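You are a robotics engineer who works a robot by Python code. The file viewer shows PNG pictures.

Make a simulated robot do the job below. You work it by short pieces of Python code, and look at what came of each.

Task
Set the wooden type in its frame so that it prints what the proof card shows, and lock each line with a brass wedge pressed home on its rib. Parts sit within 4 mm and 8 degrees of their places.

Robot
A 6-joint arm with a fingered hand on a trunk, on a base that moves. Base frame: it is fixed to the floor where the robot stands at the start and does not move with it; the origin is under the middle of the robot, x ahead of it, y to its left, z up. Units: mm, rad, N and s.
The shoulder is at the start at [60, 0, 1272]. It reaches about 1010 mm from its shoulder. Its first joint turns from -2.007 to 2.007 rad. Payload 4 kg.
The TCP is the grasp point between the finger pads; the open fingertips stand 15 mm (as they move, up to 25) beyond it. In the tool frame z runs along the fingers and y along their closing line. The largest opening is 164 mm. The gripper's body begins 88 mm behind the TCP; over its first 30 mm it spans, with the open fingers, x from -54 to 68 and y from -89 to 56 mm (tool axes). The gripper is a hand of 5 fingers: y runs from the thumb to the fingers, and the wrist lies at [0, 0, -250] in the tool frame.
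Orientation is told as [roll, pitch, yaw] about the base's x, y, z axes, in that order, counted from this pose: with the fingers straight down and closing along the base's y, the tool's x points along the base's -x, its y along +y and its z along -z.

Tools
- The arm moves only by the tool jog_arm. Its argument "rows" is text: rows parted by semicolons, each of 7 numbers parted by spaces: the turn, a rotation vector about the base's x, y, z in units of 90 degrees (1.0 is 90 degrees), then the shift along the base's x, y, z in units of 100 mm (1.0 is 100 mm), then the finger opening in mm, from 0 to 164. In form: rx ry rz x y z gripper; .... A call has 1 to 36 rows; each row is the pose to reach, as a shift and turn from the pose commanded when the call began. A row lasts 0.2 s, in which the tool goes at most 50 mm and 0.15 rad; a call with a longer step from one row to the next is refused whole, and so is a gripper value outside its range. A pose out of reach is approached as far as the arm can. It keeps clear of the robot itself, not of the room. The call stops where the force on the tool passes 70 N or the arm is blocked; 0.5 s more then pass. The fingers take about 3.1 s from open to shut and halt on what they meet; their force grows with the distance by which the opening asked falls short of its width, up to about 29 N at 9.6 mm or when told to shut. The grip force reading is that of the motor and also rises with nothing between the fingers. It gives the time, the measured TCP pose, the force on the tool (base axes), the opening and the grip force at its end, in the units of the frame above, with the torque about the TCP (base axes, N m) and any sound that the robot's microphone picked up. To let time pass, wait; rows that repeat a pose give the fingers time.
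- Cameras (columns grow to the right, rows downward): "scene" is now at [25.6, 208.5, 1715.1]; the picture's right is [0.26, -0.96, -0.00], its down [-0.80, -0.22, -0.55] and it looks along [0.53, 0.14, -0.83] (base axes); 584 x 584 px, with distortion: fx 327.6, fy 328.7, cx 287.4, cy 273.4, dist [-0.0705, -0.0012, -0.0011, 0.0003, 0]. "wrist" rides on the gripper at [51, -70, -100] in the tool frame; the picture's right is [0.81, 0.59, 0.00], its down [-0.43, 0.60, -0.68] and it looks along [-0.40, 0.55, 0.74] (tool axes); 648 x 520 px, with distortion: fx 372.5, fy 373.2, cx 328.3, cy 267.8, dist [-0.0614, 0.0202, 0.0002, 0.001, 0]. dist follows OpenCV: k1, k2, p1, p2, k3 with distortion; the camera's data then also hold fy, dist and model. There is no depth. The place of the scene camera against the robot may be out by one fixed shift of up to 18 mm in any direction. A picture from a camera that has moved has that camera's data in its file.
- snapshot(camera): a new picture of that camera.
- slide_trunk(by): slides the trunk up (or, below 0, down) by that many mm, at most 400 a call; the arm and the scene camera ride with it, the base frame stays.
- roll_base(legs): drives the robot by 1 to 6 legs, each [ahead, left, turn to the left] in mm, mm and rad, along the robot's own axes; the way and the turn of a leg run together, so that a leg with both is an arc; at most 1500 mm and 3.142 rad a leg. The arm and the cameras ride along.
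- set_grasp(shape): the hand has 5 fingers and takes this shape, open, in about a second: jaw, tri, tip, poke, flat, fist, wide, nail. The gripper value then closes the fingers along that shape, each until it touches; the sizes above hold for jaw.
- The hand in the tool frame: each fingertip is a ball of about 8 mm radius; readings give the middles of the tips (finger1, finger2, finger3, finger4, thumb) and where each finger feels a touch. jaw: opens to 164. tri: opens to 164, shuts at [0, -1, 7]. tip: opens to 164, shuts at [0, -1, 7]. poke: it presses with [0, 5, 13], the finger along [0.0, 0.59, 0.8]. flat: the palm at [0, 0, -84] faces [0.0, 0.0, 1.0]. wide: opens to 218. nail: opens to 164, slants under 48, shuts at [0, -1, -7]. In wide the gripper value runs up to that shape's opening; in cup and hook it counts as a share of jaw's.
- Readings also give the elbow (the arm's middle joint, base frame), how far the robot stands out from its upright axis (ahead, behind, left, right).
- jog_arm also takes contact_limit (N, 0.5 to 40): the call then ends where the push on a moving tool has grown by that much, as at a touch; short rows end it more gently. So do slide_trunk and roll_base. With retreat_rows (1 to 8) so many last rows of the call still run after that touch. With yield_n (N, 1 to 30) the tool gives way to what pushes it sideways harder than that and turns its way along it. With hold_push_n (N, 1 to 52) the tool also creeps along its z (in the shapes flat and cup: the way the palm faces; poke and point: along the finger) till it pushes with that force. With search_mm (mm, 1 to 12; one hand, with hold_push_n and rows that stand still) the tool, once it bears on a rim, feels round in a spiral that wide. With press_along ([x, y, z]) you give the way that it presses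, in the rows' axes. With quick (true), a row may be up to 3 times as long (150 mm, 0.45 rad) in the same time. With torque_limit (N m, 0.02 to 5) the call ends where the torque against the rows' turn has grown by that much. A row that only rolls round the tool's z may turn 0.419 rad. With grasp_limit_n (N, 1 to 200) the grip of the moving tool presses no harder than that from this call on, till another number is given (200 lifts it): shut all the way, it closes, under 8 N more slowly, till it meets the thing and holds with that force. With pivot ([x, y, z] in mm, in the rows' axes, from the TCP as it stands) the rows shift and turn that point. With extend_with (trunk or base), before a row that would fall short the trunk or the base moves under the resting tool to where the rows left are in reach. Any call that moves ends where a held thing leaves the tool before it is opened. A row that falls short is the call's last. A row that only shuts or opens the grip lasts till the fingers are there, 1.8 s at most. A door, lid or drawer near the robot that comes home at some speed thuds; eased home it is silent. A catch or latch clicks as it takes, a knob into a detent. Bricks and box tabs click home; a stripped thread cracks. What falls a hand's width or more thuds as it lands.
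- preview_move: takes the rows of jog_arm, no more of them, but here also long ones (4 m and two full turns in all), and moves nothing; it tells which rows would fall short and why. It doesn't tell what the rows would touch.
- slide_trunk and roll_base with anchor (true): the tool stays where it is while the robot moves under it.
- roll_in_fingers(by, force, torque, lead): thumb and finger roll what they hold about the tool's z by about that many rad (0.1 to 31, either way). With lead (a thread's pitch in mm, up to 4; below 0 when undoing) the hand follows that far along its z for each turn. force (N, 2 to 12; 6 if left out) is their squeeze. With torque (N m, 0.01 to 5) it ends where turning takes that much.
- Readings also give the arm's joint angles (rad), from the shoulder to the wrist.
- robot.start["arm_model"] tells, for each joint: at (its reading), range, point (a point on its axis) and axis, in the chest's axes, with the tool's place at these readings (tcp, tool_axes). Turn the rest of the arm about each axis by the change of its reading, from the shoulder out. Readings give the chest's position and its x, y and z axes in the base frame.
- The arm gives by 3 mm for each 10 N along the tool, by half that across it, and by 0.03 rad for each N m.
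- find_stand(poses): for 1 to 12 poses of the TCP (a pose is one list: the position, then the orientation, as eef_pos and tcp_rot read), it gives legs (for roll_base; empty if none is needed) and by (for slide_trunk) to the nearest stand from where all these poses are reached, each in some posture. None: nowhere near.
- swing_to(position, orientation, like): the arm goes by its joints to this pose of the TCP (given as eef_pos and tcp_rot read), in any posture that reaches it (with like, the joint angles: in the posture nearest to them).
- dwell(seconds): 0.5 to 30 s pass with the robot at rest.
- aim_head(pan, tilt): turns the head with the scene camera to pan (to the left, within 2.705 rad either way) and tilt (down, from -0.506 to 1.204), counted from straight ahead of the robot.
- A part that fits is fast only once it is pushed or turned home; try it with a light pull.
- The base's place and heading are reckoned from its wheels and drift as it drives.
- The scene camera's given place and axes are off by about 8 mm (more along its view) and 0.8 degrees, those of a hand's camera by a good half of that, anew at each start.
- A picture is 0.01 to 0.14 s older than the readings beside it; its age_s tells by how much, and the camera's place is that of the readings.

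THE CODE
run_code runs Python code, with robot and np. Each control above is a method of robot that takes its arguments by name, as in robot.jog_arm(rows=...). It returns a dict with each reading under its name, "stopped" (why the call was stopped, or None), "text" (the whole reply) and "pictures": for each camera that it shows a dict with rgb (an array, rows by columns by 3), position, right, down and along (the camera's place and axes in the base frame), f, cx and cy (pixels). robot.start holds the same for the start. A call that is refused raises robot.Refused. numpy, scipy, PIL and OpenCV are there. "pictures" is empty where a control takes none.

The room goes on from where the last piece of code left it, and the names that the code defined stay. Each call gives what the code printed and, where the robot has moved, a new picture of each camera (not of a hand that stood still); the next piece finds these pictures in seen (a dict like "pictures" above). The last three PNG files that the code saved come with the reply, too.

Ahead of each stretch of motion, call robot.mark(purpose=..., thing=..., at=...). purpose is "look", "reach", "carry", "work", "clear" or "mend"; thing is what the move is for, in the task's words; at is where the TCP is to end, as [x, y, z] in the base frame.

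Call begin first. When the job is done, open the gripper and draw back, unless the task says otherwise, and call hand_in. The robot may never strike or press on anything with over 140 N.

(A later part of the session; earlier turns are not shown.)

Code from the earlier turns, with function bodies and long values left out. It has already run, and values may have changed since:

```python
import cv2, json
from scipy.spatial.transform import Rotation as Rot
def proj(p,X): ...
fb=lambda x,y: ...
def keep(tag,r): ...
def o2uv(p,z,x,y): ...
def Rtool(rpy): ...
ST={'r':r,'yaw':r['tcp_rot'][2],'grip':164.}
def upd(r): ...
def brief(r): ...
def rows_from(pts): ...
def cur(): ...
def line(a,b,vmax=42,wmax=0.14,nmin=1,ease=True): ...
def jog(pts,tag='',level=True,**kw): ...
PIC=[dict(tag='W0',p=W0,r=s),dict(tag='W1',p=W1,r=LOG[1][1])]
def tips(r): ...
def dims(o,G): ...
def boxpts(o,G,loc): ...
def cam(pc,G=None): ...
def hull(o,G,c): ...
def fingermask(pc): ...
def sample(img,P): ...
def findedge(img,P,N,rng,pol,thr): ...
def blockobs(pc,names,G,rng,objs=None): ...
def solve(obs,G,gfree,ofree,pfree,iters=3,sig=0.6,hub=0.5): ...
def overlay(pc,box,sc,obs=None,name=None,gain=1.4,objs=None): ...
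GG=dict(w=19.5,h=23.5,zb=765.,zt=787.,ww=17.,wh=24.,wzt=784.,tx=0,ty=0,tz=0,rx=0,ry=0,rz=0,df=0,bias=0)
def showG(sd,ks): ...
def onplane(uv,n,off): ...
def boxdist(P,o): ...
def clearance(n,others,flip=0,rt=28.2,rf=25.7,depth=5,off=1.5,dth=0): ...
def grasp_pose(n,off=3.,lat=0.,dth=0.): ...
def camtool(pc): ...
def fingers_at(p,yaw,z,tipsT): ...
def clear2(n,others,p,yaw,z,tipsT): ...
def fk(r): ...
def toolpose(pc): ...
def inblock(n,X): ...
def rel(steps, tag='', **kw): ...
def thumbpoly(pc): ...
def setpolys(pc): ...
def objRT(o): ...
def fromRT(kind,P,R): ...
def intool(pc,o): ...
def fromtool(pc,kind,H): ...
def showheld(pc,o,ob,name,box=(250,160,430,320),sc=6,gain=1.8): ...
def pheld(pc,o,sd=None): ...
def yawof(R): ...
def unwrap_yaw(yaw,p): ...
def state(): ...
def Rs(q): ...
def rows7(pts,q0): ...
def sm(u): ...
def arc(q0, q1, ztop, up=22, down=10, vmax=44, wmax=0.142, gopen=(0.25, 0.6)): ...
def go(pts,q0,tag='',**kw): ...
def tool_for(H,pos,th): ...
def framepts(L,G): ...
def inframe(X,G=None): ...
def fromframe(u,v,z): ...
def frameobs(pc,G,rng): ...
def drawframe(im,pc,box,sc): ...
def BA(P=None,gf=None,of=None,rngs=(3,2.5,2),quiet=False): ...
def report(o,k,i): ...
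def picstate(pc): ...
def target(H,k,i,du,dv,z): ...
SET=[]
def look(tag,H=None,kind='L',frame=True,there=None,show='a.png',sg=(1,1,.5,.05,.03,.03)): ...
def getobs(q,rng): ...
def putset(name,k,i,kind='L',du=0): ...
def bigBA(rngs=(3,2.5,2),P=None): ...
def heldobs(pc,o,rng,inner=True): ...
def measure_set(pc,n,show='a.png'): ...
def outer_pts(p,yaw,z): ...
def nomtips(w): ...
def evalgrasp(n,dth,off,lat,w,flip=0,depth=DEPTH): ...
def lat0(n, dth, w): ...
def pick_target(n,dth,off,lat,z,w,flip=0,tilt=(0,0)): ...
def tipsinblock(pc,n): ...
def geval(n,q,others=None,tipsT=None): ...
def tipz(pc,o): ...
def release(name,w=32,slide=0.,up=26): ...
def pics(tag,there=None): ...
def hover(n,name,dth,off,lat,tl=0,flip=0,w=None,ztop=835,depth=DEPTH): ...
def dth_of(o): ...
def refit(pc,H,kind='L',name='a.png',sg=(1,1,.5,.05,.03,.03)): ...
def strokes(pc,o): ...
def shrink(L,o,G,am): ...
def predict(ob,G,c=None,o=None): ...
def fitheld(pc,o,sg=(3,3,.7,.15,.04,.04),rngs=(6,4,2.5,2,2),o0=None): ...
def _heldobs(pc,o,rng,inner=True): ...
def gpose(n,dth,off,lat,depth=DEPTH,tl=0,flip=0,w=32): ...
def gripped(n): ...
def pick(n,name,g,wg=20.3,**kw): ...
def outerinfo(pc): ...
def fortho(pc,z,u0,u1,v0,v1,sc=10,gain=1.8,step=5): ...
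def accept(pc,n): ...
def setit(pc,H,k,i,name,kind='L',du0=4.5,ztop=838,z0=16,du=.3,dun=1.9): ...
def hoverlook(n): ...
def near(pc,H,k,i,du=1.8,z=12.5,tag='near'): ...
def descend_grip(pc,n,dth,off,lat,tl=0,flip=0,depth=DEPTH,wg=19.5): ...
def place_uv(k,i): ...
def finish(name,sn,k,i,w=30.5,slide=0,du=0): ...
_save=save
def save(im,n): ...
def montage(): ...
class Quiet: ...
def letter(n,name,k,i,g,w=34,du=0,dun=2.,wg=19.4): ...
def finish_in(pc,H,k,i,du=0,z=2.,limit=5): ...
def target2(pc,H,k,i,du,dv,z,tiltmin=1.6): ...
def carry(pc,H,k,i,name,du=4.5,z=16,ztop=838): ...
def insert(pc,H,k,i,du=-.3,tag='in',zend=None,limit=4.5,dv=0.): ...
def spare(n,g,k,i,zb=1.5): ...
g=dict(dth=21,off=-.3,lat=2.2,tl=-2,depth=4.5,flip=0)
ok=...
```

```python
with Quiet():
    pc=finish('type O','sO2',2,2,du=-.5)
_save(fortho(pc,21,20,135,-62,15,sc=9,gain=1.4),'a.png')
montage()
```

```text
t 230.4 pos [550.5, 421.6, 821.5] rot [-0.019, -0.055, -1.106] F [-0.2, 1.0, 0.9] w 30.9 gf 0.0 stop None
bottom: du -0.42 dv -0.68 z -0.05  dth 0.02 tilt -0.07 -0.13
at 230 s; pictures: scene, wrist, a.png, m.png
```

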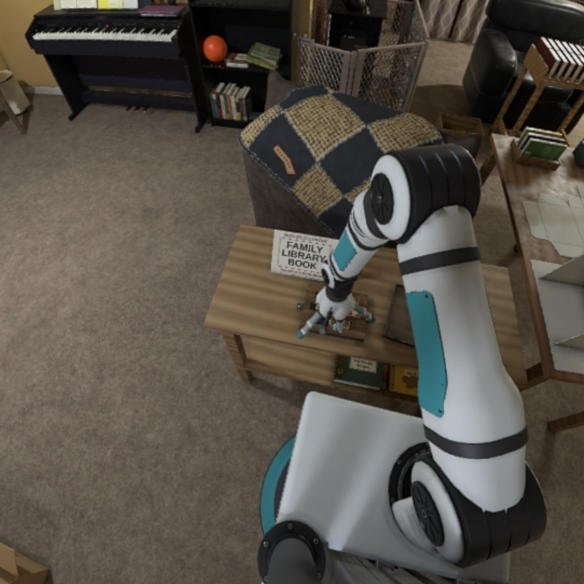

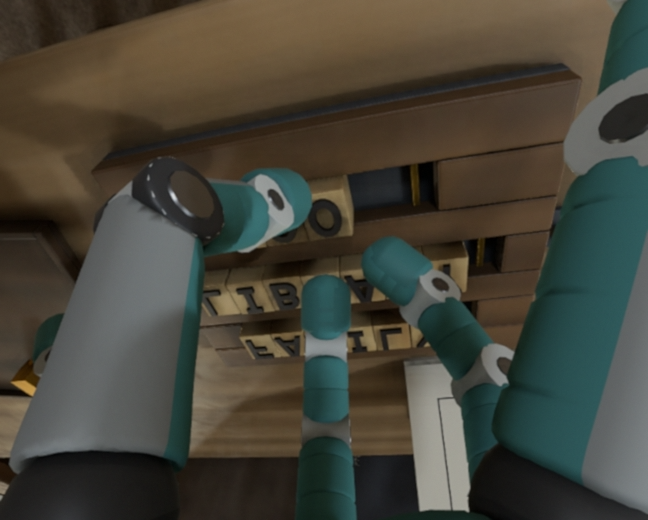

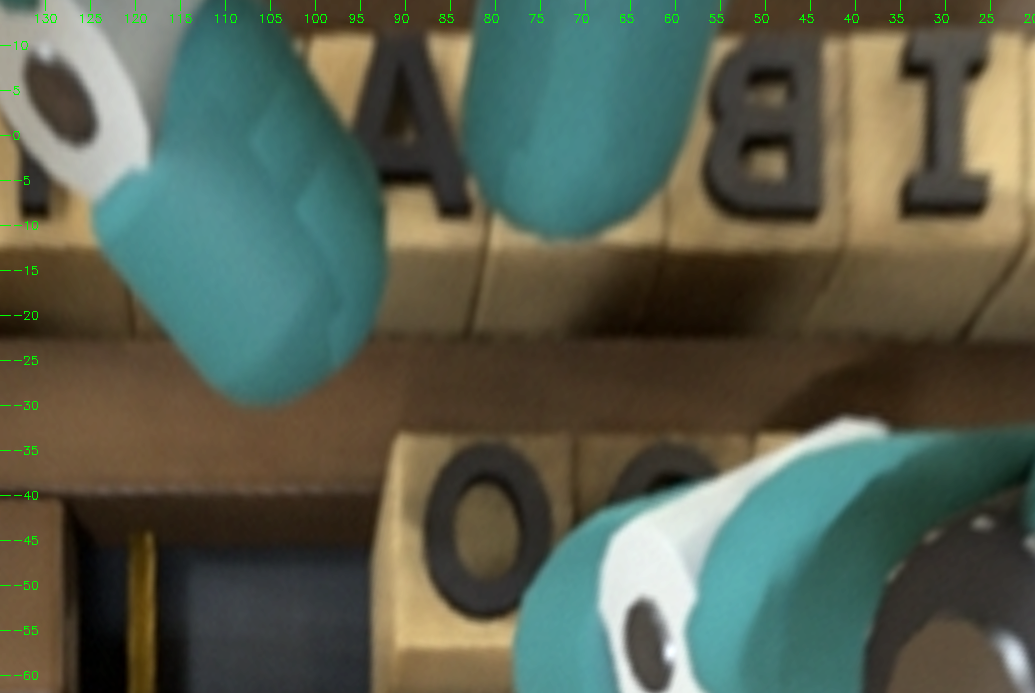

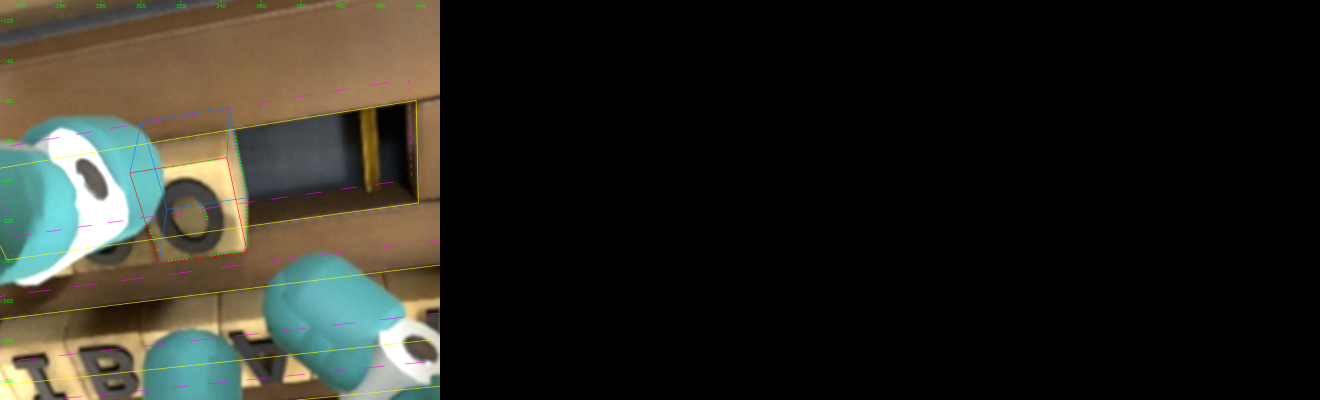

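```python
g=dict(dth=19,off=-.3,lat=2.0,tl=-2,depth=4.6,flip=0)
print(geval('K',gpose('K',**g,w=33)))
with Quiet():
    pc,o,H=pick('K','type K',g,wg=19.8,w=33)
montage()
```

```text
(array([3.66, 2.56, 2.9 ]), {'W3': 1.9}, {}, 782.1, 788.7)
t 234.0 pos [658.7, -5.7, 810.5] rot [-0.014, -0.03, 0.182] F [-0.2, 0.6, 0.0] w 33.2 gf 0.0 stop None
residuals {'K': 0.33, 'W1': 0.15, 'W2': 0.13, 'W3': 0.48}
own fit shift -0.20 -0.07 0.3 100
with real tips (array([4.22, 3.43, 3.06]), {'W3': 1.3}, {}, 782.1, 788.7)
t 235.2 pos [656.5, -7.0, 789.6] rot [-0.013, -0.03, 0.19] F [0.4, 0.1, 0.9] w 33.2 gf 0.1 stop None
t 236.3 pos [656.6, -7.0, 789.8] rot [-0.013, -0.031, 0.191] F [0.2, -1.0, 0.1] w 25.1 gf 16.1 stop None
    touch: [-, [4.9, 10.7, 3.0], [-9.7, 10.3, 5.9], -, [-1.9, -10.7, 4.9]]
tips (v,u,z) [  4.64  15.37  16.92  16.21  -2.89  16.55 -17.46  -4.    17.2 ] moved -0.3 1.2 -2.6
at 236 s; pictures: scene, wrist, m.png
```

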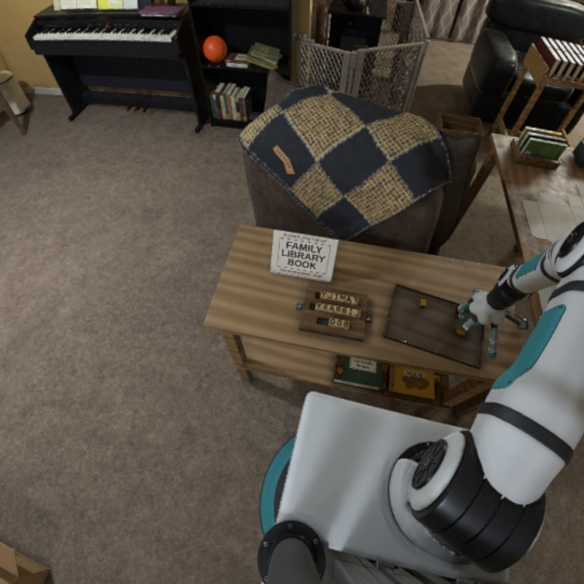

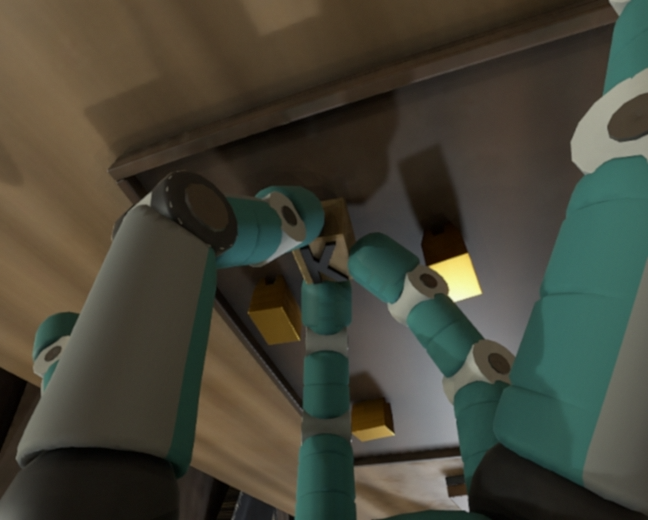

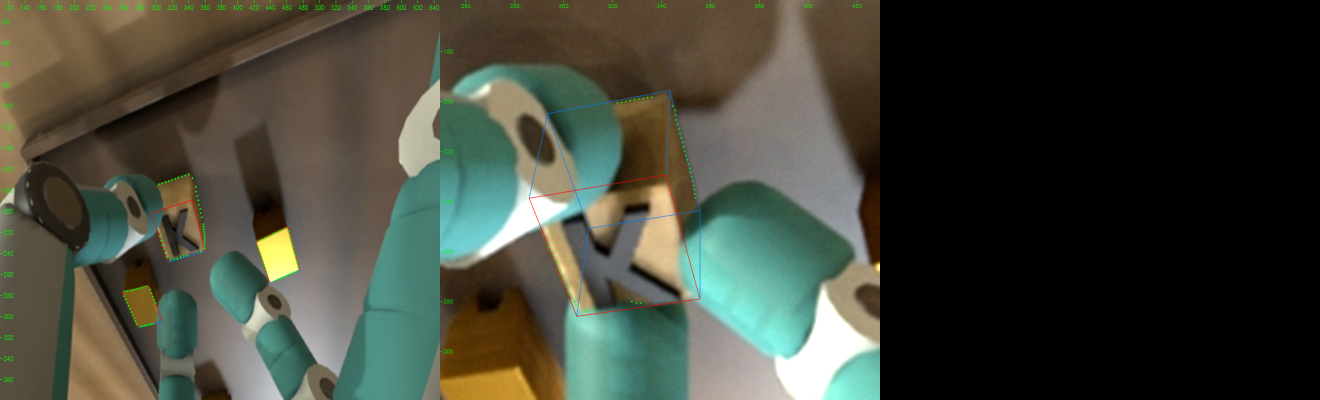

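```python
with Quiet():
    pc,o,H,ok=setit(pc,H,2,3,'type K',du=-.9,dun=1.8)
print(ok)
montage()
```

```text
t 240.6 pos [549.8, 446.4, 809.5] rot [-0.023, -0.052, -1.109] F [-0.1, 0.2, -0.4] w 24.1 gf 12.3 stop None
    touch: [-, [3.9, 12.1, 4.6], [-8.9, 10.7, 5.2], -, [-1.7, -12.4, 6.5]]
bottom: du 5.67 dv 0.12 z 16.60  dth 0.32 tilt -1.55 -1.22
t 241.7 pos [550.7, 442.5, 803.8] rot [-0.025, -0.052, -1.109] F [0.3, -0.5, 0.0] w 24.2 gf 14.1 stop None
    touch: [-, [4.2, 12.5, 4.8], [-9.6, 10.7, 5.1], -, [-1.9, -12.1, 6.1]]
bottom: du 1.16 dv 0.86 z 10.84  dth 0.47 tilt -0.31 -1.59
t 243.1 pos [550.6, 442.5, 800.3] rot [-0.022, -0.051, -1.117] F [2.2, -1.1, 0.3] w 24.5 gf 14.7 stop stopped in row 3: the force on the tool changed by as much as was asked; the commanded pose now lies on the row's line, as far a
    touch: [-, [4.1, 12.0, 5.9], [-8.4, 10.7, 5.0], -, [-1.9, -11.7, 5.0]]
    stopped in row 3: the force on the tool changed by as much as was asked; the commanded pose now lies on the row's line, as far along as the tool got
bottom: du 0.76 dv -0.11 z 6.86  dth -0.59 tilt -1.38 -2.10
outer tips (u,v,z over floor) [ 175.94 -107.78   19.96   11.75  -38.11   29.27]
False
at 243 s; pictures: scene, wrist, m.png
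```

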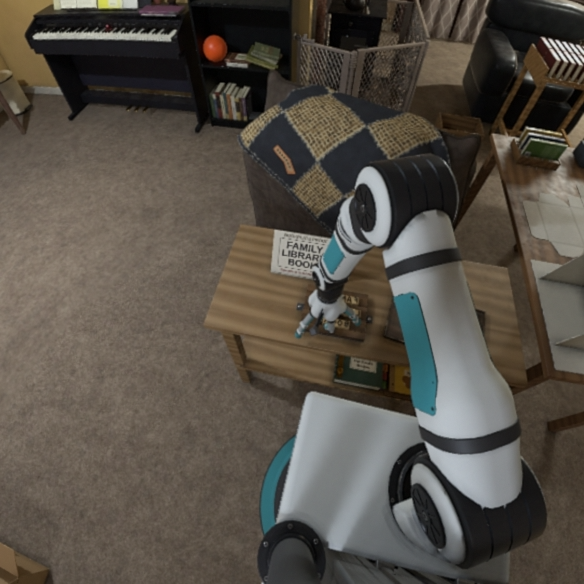

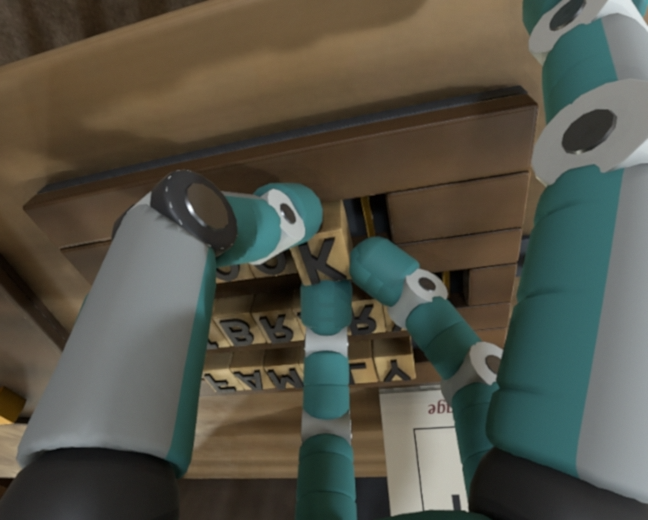

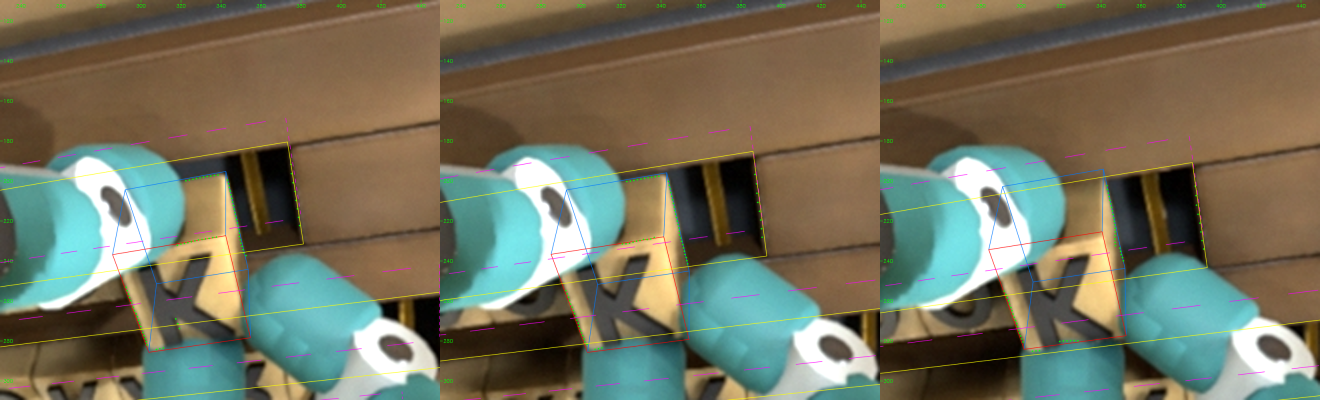

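```python
with Quiet():
    pc,o,H,d=finish_in(pc,H,2,3,du=-1.0,z=2.)
    if -2<d[0]<.3 and d[2]<4:
        pc=finish('type K','sK',2,3,du=d[0])
montage()
```

```text
t 244.0 pos [550.0, 441.8, 796.6] rot [-0.02, -0.052, -1.112] F [4.5, 0.5, 1.5] w 24.5 gf 14.4 stop None
    touch: [-, [4.4, 12.0, 4.4], [-8.3, 11.1, 5.2], -, [-2.6, -12.0, 4.9]]
bottom: du 0.80 dv -0.03 z 3.38  dth -0.46 tilt -0.80 -1.95
outer tips (u,v,z over floor) [ 175.08 -108.37   16.31   11.37  -37.6    25.78]
at 244 s; pictures: scene, wrist, m.png
```

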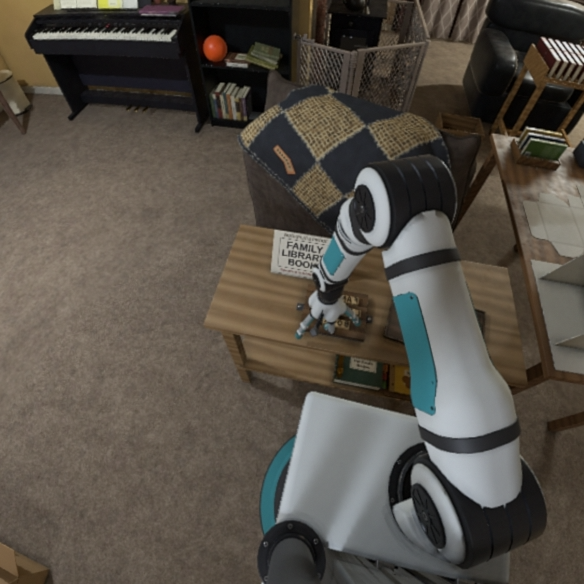

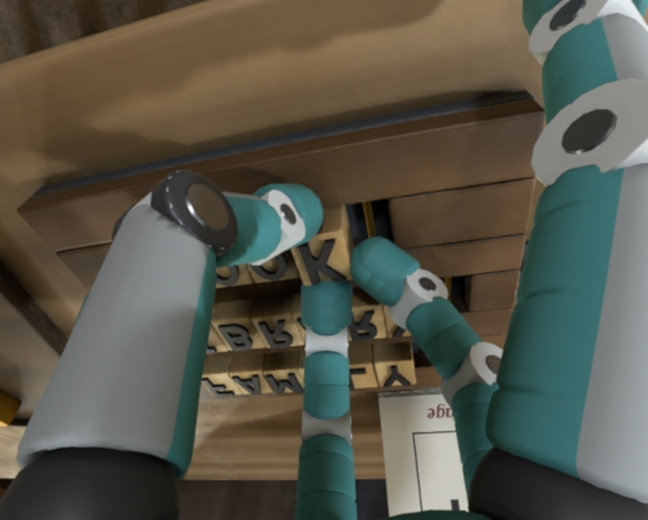

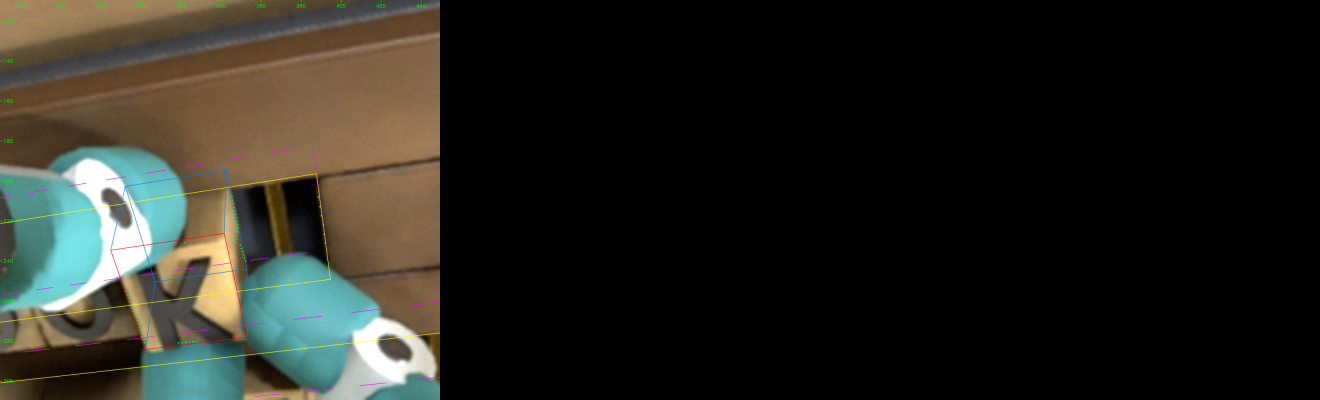

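```python
q0,a3=target2(pc,H,2,3,-1.1,0.7,2.4,99);print(a3-q0)
with Quiet():
    r=go([(q0+a3)/2,a3],q0,'in3',contact_limit=6)
    pc,o,H=look('K in3',H,'L',show='c.png',sg=(.7,.7,.3,.03,.02,.02));d=report(o,2,3)
    if -2<d[0]<0 and d[2]<4:
        pc=finish('type K','sK',2,3,du=d[0])
montage()
```

```text
[ 0.81 -1.88 -0.98 -0.    0.    0.01  0.  ]
t 244.9 pos [550.9, 439.3, 795.7] rot [-0.022, -0.053, -1.103] F [1.7, 3.4, 1.1] w 24.7 gf 15.3 stop None
    touch: [-, [3.9, 12.1, 5.7], [-9.0, 11.1, 4.7], -, [-1.6, -12.4, 4.3]]
bottom: du -1.21 dv 1.08 z 2.52  dth -0.41 tilt 0.47 -2.00
t 246.8 pos [548.4, 438.4, 819.4] rot [-0.022, -0.051, -1.101] F [-0.1, -0.5, 0.0] w 29.9 gf 0.0 stop None
bottom: du -2.69 dv -2.05 z -0.02  dth -1.17 tilt -0.11 -0.04
at 247 s; pictures: scene, wrist, m.png
```

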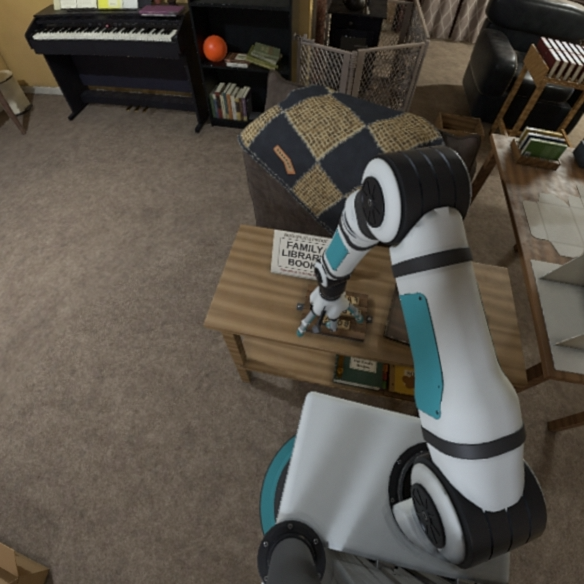

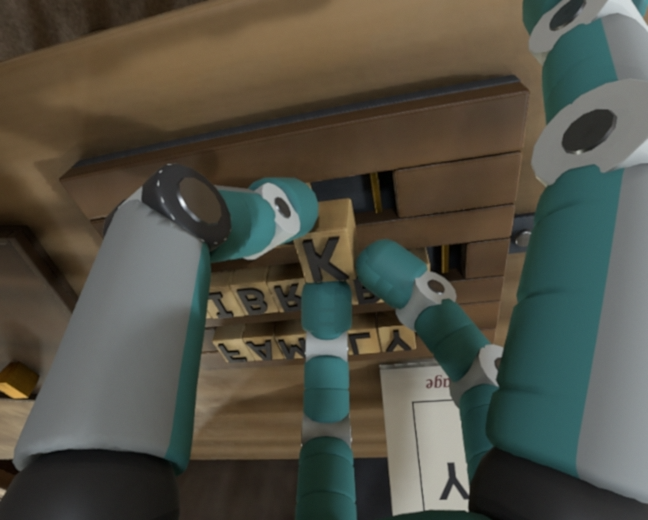

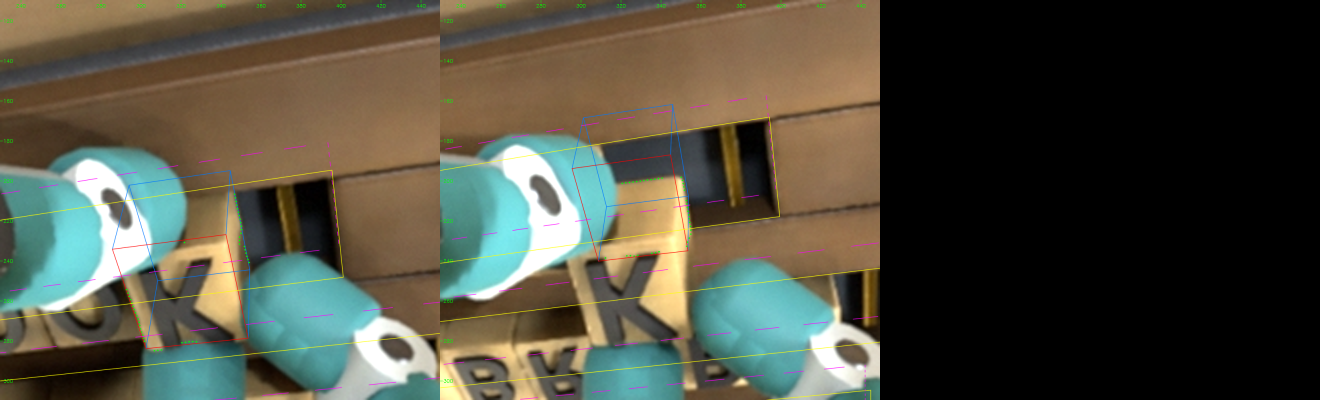

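```python
r=ST['r'];print(r['text'])
print(PIC[-1]['r'] is r, PIC[-1]['p'].get('age_s'))
SET.remove('sK')
Hprev=H
pc2,o2,H2=look('K stuck',Hprev,'L',show='b.png',sg=(2,2,2,.1,.1,.1));report(o2,2,3)
P,R=toolpose(pc2);p,r_=objRT(o2);print('tips (v,u,z)',((P+np.array(pc2['r']['fingertips'])@R.T-p)@r_)[[1,2,4]].ravel())
s=robot.snapshot(camera='wrist');im=s['pictures']['wrist']['rgb'][130:350,220:450]
_save(np.clip(cv2.resize(im,None,fx=4,fy=4,interpolation=cv2.INTER_CUBIC)*1.5,0,255).astype(np.uint8),'a.png');print(s['text'])
montage()
```

```text
t: 246.8
eef_pos: [548.4, 438.4, 819.4]
tcp_rot: [-0.022, -0.051, -1.101]
force: [-0.1, -0.5, 0.0]
wrist_torque: [0.0, -0.02, 0.03]
width: 29.9
gripper_force: 0.0
shape: tip
fingertips: [[88.9, -28.9, 5.3], [11.4, 17.3, 4.5], [-13.3, 17.6, 4.8], [-89.7, -29.0, 5.1], [0.1, -19.1, 5.6]]
joint angles: [-0.492, 0.944, 0.0, 1.904, -0.166, 0.319, 0.178]
elbow: [408.9, 377.1, 1445.2]
joints allow a turn about the tool's z of: [2.793, -3.142]
trunk travel left (down, up): [-800.0, 190.0]
robot x, y, heading: [76.4, 231.8, 0.002]
stands out: [537.0, 340.0, 321.0, 321.0]
chest position: [79.6, 235.8, 1272.6]
chest axes: [[1.0, -0.003, -0.0015], [0.003, 1.0, -0.0018], [0.0015, 0.0018, 1.0]]
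head pan, tilt: [0.265, 0.984]
True 0.028
e [-0.65  0.01 -0.62] [-0.66 -0.31 -0.01] tool [548.58 438.61 820.82] [  -22.36   -52.58 -1101.79] sd [0.21 0.26 0.35]
held: [552.64 436.22  29.51] th 2.4 tilt -0.5 -2.7 | in tool [-2.73  3.06 23.5 ] turn -24.6 up [ -1.3   -3.48 -57.18] [0.35 0.16 0.44 0.4  0.76 0.63]
bottom: du -3.02 dv -0.55 z 26.38  dth -0.60 tilt -0.53 -2.73
tips (v,u,z) [  7.92  19.62  17.77  18.45  -2.72  18.01 -20.49  -5.78  19.14]
taken
at 247 s; pictures: a.png, m.png
```

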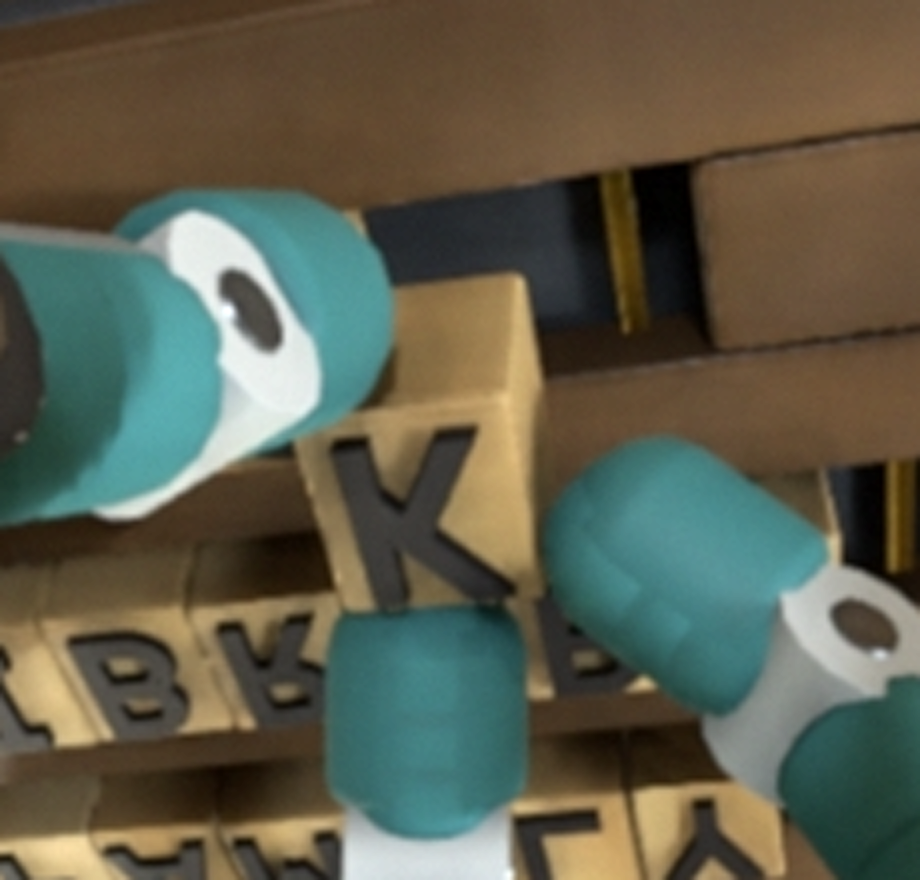

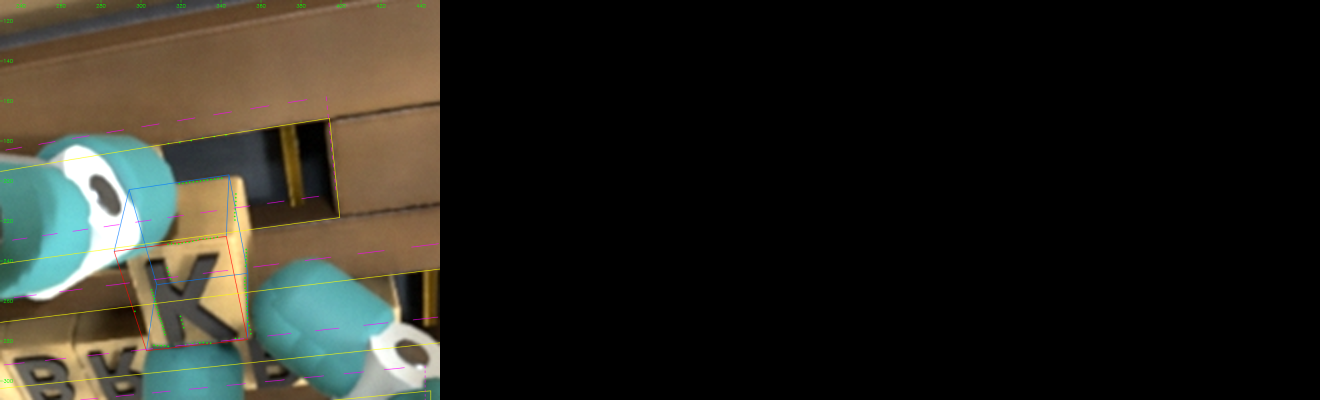

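```python
robot.mark(purpose='mend',thing='type K',at=[551,439,795])
with Quiet():
    r=robot.jog_arm(rows='0 0 0 0 0 0 20.3');ST['grip']=20.3;ST['r']=r;keep('K regrip',r);brief(r)
    pc,o,H=look('K regrip',Hprev,'L',show='b.png',sg=(2,2,2,.1,.1,.1));d=report(o,2,3)
print(tipz(pc,o), r['fingertips'])
montage()
```

```text
t 247.6 pos [548.9, 439.0, 821.5] rot [-0.022, -0.051, -1.101] F [-0.4, -0.1, -0.6] w 22.6 gf 0.0 stop None
bottom: du -3.32 dv -2.78 z 27.65  dth -0.09 tilt 1.11 -5.07
[17.41 17.66 20.04] [[112.2, -36.1, -9.2], [8.8, 12.3, 3.6], [-10.3, 14.1, 3.7], [-111.7, -36.1, -9.4], [-0.6, -12.0, 3.9]]
at 248 s; pictures: scene, wrist, m.png
```

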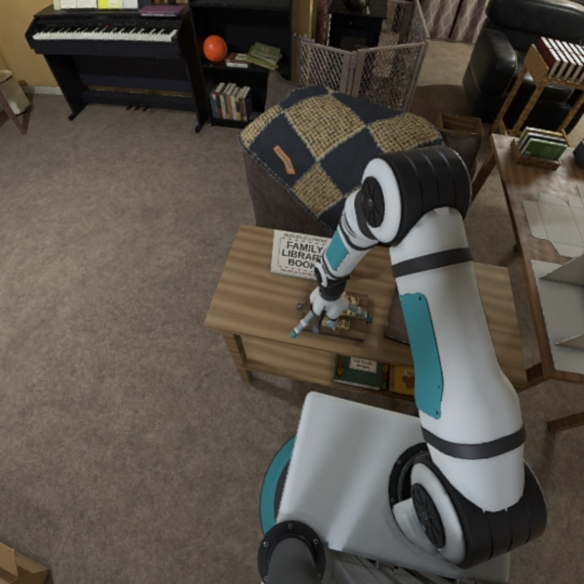

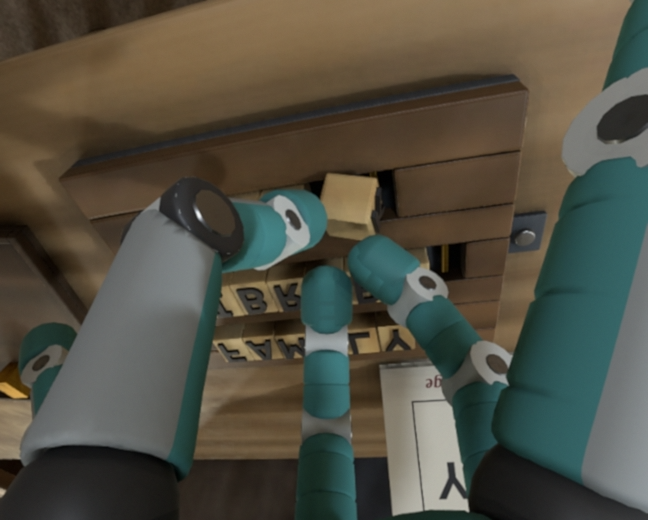

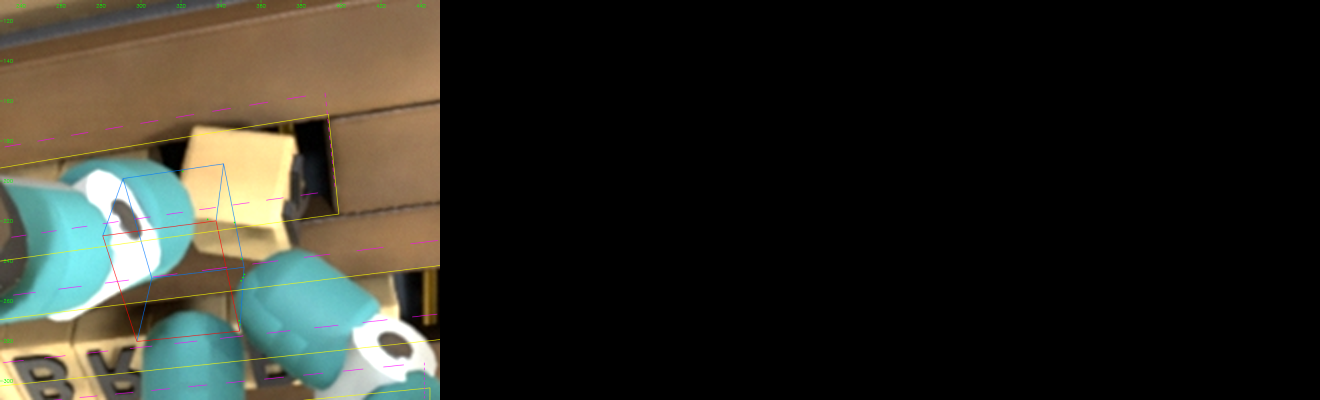

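```python
s=robot.snapshot(camera='wrist');im=s['pictures']['wrist']['rgb'][140:280,270:430]
big=np.clip(cv2.resize(im,None,fx=8,fy=8,interpolation=cv2.INTER_CUBIC)*1.3,0,255).astype(np.uint8)
for x in range(270,430,10): cv2.line(big,(int((x-270+.5)*8),0),(int((x-270+.5)*8),12),(0,255,0),1);cv2.putText(big,str(x),(int((x-270)*8)-10,26),0,.45,(0,255,0),1)
for y in range(140,280,10): cv2.line(big,(0,int((y-140+.5)*8)),(12,int((y-140+.5)*8)),(0,255,0),1);cv2.putText(big,str(y),(14,int((y-140+.5)*8)+4),0,.45,(0,255,0),1)
_save(big,'a.png')
s2=robot.snapshot(camera='scene');im=s2['pictures']['scene']['rgb'][280:350,285:385]
_save(cv2.resize(im,None,fx=10,fy=10,interpolation=cv2.INTER_CUBIC),'b.png')
print(ST['r']['text']); print(inframe(cam(pc)['position']))
```

```text
t: 247.6
eef_pos: [548.9, 439.0, 821.5]
tcp_rot: [-0.022, -0.051, -1.101]
force: [-0.4, -0.1, -0.6]
mean force: [-0.33, 0.0, -0.17]
wrist_torque: [0.0, 0.0, 0.0]
width: 22.6
gripper_force: 0.0
shape: tip
fingertips: [[112.2, -36.1, -9.2], [8.8, 12.3, 3.6], [-10.3, 14.1, 3.7], [-111.7, -36.1, -9.4], [-0.6, -12.0, 3.9]]
joint angles: [-0.494, 0.944, 0.0, 1.902, -0.164, 0.319, 0.18]
elbow: [408.9, 377.1, 1445.2]
joints allow a turn about the tool's z of: [2.793, -3.142]
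trunk travel left (down, up): [-800.0, 190.0]
robot x, y, heading: [76.4, 231.8, 0.002]
stands out: [534.0, 340.0, 321.0, 321.0]
chest position: [79.7, 235.9, 1272.7]
chest axes: [[1.0, -0.003, -0.0015], [0.003, 1.0, -0.0019], [0.0015, 0.0019, 1.0]]
head pan, tilt: [0.265, 0.984]
[ 126.27 -133.1   150.85]
at 248 s; pictures: a.png, b.png
```

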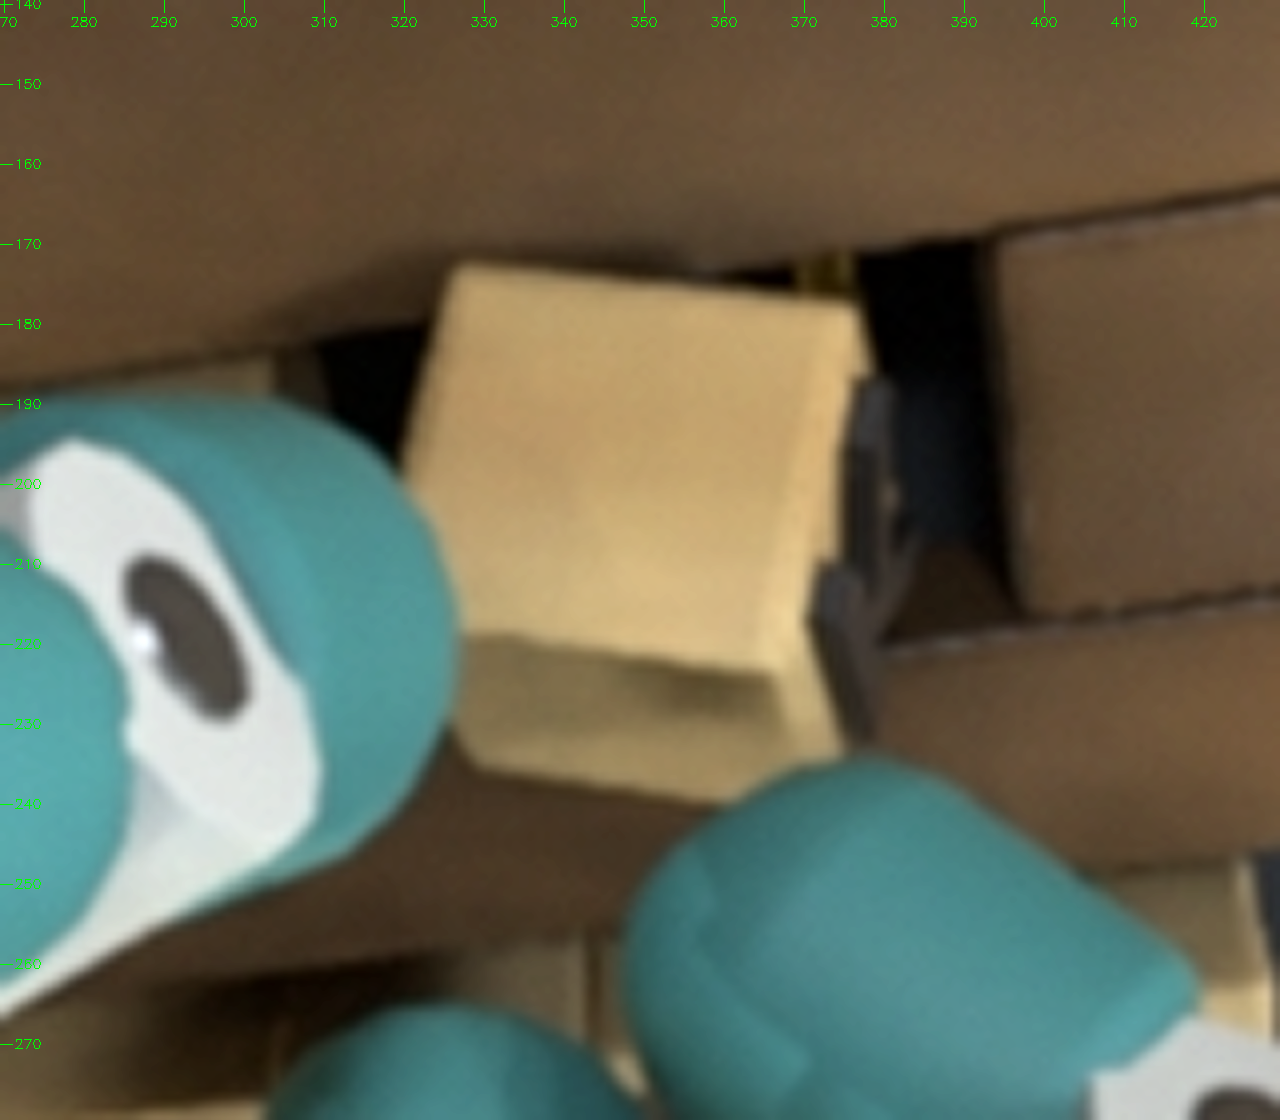

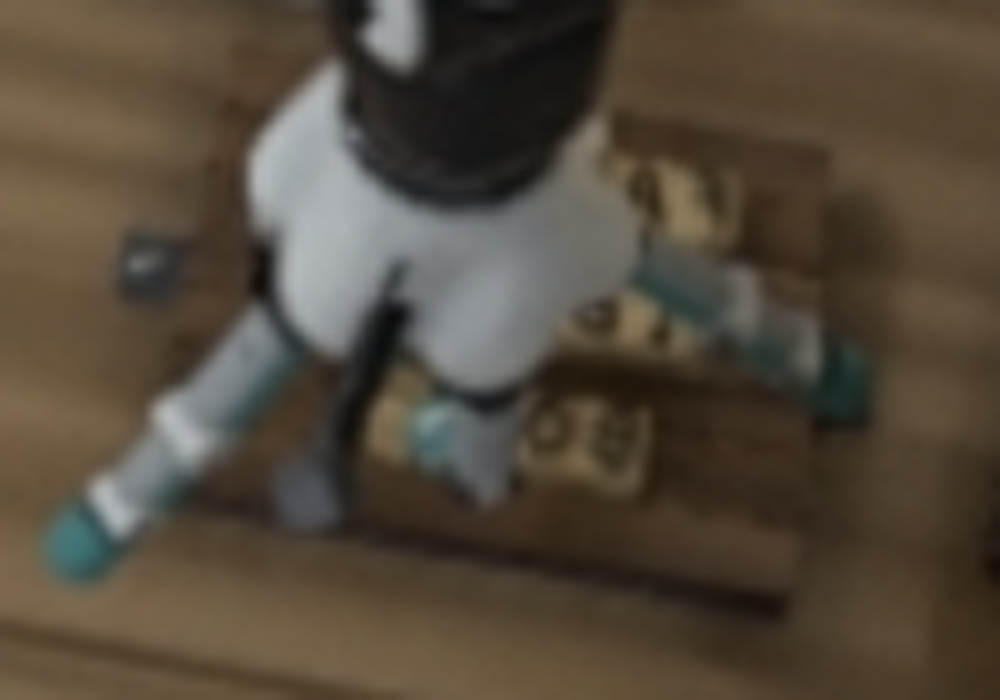

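```python
from scipy.optimize import least_squares
pcK=pc;cK=cam(pcK)
def z2p(x,y): return np.array([x/8+270-.5,y/8+140-.5])
hx,hy,hz=12.05,10.03,10.6
FR=Rot.from_euler('z',GG['fth']).as_matrix()
def fitbox(pts,lines,c,init=None,n=60):
    best=[]
    def res(x):
        R=Rot.from_rotvec(x[3:]).as_matrix();out=[]
        for L,uv in pts: out+=list(proj(c,(x[:3]+R@np.array(L))[None])[0]-uv)
        for L1,L2,uv in lines:
            a,b=proj(c,x[:3]+np.array([L1,L2])@R.T);t=(b-a)/np.linalg.norm(b-a);out.append(t[0]*(uv-a)[1]-t[1]*(uv-a)[0])
        return np.array(out)
    for j in range(n if init is None else 1):
        x0=np.r_[fromframe(108,-44,18),Rot.random(random_state=j).as_rotvec()] if init is None else init
        s=least_squares(res,x0);best.append((s.cost,s.x,s.jac))
    best.sort(key=lambda b:b[0]);return best
for sx in (1,-1):
    X=sx*hx
    pts=[((X,-hy,hz),z2p(778,673)),((X,hy,hz),z2p(857,304)),((X,hy,-hz),z2p(453,260)),((-X,-hy,-hz),z2p(476,768))]
    lines=[((X,-hy,hz),(X,-hy,-hz),z2p(470,635)),((X,hy,-hz),(X,-hy,-hz),z2p(402,465)),((-X,-hy,-hz),(-X,-hy,hz),z2p(725,803)),((-X,-hy,-hz),(X,-hy,-hz),z2p(450,728)),((X,hy,hz),(-X,hy,hz),z2p(877,372))]
    b=fitbox(pts,lines,cK);seen_=[]
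    for cst,x,J in b:
        if any(abs(cst-s_)<1e-3 for s_ in seen_): continue
        seen_.append(cst);R=Rot.from_rotvec(x[3:]).as_matrix()
        if len(seen_)>2: break
        print(sx,round(cst,2),'centre uvz',inframe(x[:3]),'axes (v,u,z rows; cols x,y,z)\n',FR.T@R, 'facing',np.sign((cK['position']-x[:3])@R))
        C=np.array([[a,b_,c_] for a in(-hx,hx) for b_ in(-hy,hy) for c_ in(-hz,hz)]);print(np.array([np.r_[cc,inframe(x[:3]+R@cc)] for cc in C]))
        if len(seen_)==1: globals()['xK%d'%(sx>0)]=x
```

```text
1 13.82 centre uvz [111.74 -50.08  23.83] axes (v,u,z rows; cols x,y,z)
 [[ 0.26 -0.87  0.41]
 [-0.28  0.34  0.9 ]
 [-0.92 -0.35 -0.15]] facing [-1.  1. -1.]
[[-12.05 -10.03 -10.6  102.15 -48.79  40.1 ]
 [-12.05 -10.03  10.6  121.24 -40.17  36.85]
 [-12.05  10.03 -10.6  108.89 -66.34  33.1 ]
 [-12.05  10.03  10.6  127.98 -57.72  29.84]
 [ 12.05 -10.03 -10.6   95.49 -42.45  17.82]
 [ 12.05 -10.03  10.6  114.58 -33.83  14.57]
 [ 12.05  10.03 -10.6  102.23 -60.    10.82]
 [ 12.05  10.03  10.6  121.32 -51.38   7.57]]
1 756.98 centre uvz [ 92.23  25.85 -87.51] axes (v,u,z rows; cols x,y,z)
 [[ 0.15 -0.98  0.11]
 [ 0.28  0.14  0.95]
 [-0.95 -0.11  0.29]] facing [-1.  1.  1.]
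[[ -12.05  -10.03  -10.6    77.37   32.78  -78.05]
 [ -12.05  -10.03   10.6    97.51   35.01  -71.81]
 [ -12.05   10.03  -10.6    80.27   13.06  -80.34]
 [ -12.05   10.03   10.6   100.4    15.29  -74.1 ]
 [  12.05  -10.03  -10.6    84.05   36.41 -100.92]
 [  12.05  -10.03   10.6   104.19   38.64  -94.68]
 [  12.05   10.03  -10.6    86.95   16.7  -103.21]
 [  12.05   10.03   10.6   107.09   18.93  -96.97]]
-1 0.48 centre uvz [109.81 -43.51  15.58] axes (v,u,z rows; cols x,y,z)
 [[ 0.84 -0.53  0.14]
 [ 0.03  0.29  0.96]
 [-0.55 -0.79  0.26]] facing [-1. -1.  1.]
[[-12.05 -10.03 -10.6   96.4  -49.68  27.43]
 [-12.05 -10.03  10.6  116.68 -46.8   32.91]
 [-12.05  10.03 -10.6  102.23 -60.36  11.48]
 [-12.05  10.03  10.6  122.51 -57.48  16.96]
 [ 12.05 -10.03 -10.6   97.11 -29.55  14.2 ]
 [ 12.05 -10.03  10.6  117.38 -26.66  19.68]
 [ 12.05  10.03 -10.6  102.94 -40.23  -1.75]
 [ 12.05  10.03  10.6  123.22 -37.34   3.73]]
-1 905.83 centre uvz [  87.31   47.13 -119.36] axes (v,u,z rows; cols x,y,z)
 [[ 0.76 -0.47  0.45]
 [-0.47  0.08  0.88]
 [-0.45 -0.88 -0.16]] facing [-1. -1. -1.]
[[ -12.05  -10.03  -10.6    82.86   38.01 -103.39]
 [ -12.05  -10.03   10.6   101.52   47.45 -106.87]
 [ -12.05   10.03  -10.6    84.39   28.5  -120.98]
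 [ -12.05   10.03   10.6   103.05   37.95 -124.47]
 [  12.05  -10.03  -10.6    71.57   56.31 -114.26]
 [  12.05  -10.03   10.6    90.22   65.76 -117.74]
 [  12.05   10.03  -10.6    73.09   46.8  -131.85]
 [  12.05   10.03   10.6    91.75   56.25 -135.34]]
at 248 s; pictures: none, as the robot has not moved
```

```python
def ray(c,uv):
    # back-projection by numeric inversion
    f=lambda x: proj(c,(c['position']+100*(c['along']+x[0]*c['right']+x[1]*c['down']))[None])[0]-uv
    x=least_squares(f,[(uv[0]-c['cx'])/c['f'],(uv[1]-c['cy'])/c['f']]).x
    d=c['along']+x[0]*c['right']+x[1]*c['down'];return d/np.linalg.norm(d)
def onz(c,uv,z): d=ray(c,np.array(uv,float));return c['position']+d*(z-c['position'][2])/d[2]
pcK,obs=look('K lying');cK=cam(pcK)
X=-hx
pts=[((X,-hy,hz),z2p(778,673)),((X,hy,hz),z2p(857,304)),((X,hy,-hz),z2p(453,260)),((-X,-hy,-hz),z2p(476,768))]
lines=[((X,-hy,hz),(X,-hy,-hz),z2p(470,635)),((X,hy,-hz),(X,-hy,-hz),z2p(402,465)),((-X,-hy,-hz),(-X,-hy,hz),z2p(725,803)),((-X,-hy,-hz),(X,-hy,-hz),z2p(450,728)),((X,hy,hz),(-X,hy,hz),z2p(877,372))]
CORN=np.array([[a,b_,c_] for a in(-hx,hx) for b_ in(-hy,hy) for c_ in(-hz,hz)])
def resK(x):
    R=Rot.from_rotvec(x[3:]).as_matrix();out=[]
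    for L,uv in pts: out+=list((proj(cK,(x[:3]+R@np.array(L))[None])[0]-uv)/.6)
    for L1,L2,uv in lines:
        a,b=proj(cK,x[:3]+np.array([L1,L2])@R.T);t=(b-a)/np.linalg.norm(b-a);out.append((t[0]*(uv-a)[1]-t[1]*(uv-a)[0])/.6)
    c0=inframe(x[:3]+R@[hx,hy,-hz]);c1=inframe(x[:3]+R@[-hx,hy,-hz]);t=(9.65-c0[2])/(c1[2]-c0[2])
    out+=[c0[2]/.3,((c0+t*(c1-c0))[1]+56.9)/.4]
    return np.array(out)
s=least_squares(resK,xK0);xK=s.x;RK=Rot.from_rotvec(xK[3:]).as_matrix();print(s.cost,s.fun.round(1));print(inframe(xK[:3]));print(FR.T@RK)
print(np.array([np.r_[cc,inframe(xK[:3]+RK@cc)] for cc in CORN]))
# finger geometry
P,R=toolpose(pcK);T=np.array(pcK['r']['fingertips'])
im=pcK['p']['rgb'].copy()
for i in (1,2,4):
    rd=np.r_[T[i][:2]/np.linalg.norm(T[i][:2]),0]
    for t in (0,.5,1):
        q=P+R@(T[i]+t*(rd*14+[0,0,-22]));uv=proj(cK,q[None])[0];rad=8*cK['f']/((q-cK['position'])@cK['along'])
        cv2.circle(im,(int(uv[0]),int(uv[1])),int(rad),(255,0,0),1)
_save(cv2.resize(im[120:470,130:540],None,fx=3,fy=3,interpolation=cv2.INTER_CUBIC),'a.png')
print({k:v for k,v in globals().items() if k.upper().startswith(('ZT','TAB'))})
for uv in [(0,92),(100,52),(200,10),(62,180),(515,78),(530,95)]: print(uv,onz(cK,uv,764),inframe(onz(cK,uv,764)),inframe(onz(cK,uv,780.7)))
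```

```text
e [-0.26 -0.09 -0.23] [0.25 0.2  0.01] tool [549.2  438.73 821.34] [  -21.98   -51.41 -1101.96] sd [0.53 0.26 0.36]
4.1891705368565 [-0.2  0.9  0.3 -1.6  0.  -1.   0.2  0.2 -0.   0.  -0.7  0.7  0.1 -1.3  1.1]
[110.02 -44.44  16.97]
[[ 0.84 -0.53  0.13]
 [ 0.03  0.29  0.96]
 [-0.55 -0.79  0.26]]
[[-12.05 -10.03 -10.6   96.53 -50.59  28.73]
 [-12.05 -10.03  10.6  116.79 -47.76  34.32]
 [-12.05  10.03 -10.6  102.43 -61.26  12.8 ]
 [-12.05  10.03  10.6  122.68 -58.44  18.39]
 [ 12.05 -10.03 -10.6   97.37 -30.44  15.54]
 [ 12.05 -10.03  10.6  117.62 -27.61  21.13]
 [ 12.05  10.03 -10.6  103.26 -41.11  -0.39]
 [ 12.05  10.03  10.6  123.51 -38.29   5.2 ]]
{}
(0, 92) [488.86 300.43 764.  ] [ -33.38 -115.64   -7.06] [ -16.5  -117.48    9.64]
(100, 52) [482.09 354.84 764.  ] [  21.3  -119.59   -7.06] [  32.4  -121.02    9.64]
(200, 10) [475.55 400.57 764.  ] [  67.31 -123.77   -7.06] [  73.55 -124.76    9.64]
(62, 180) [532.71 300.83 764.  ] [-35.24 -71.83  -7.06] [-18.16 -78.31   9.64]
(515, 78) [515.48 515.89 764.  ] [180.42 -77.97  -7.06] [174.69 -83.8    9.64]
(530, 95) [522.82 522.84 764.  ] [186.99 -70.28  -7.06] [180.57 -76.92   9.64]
at 248 s; pictures: a.png
```

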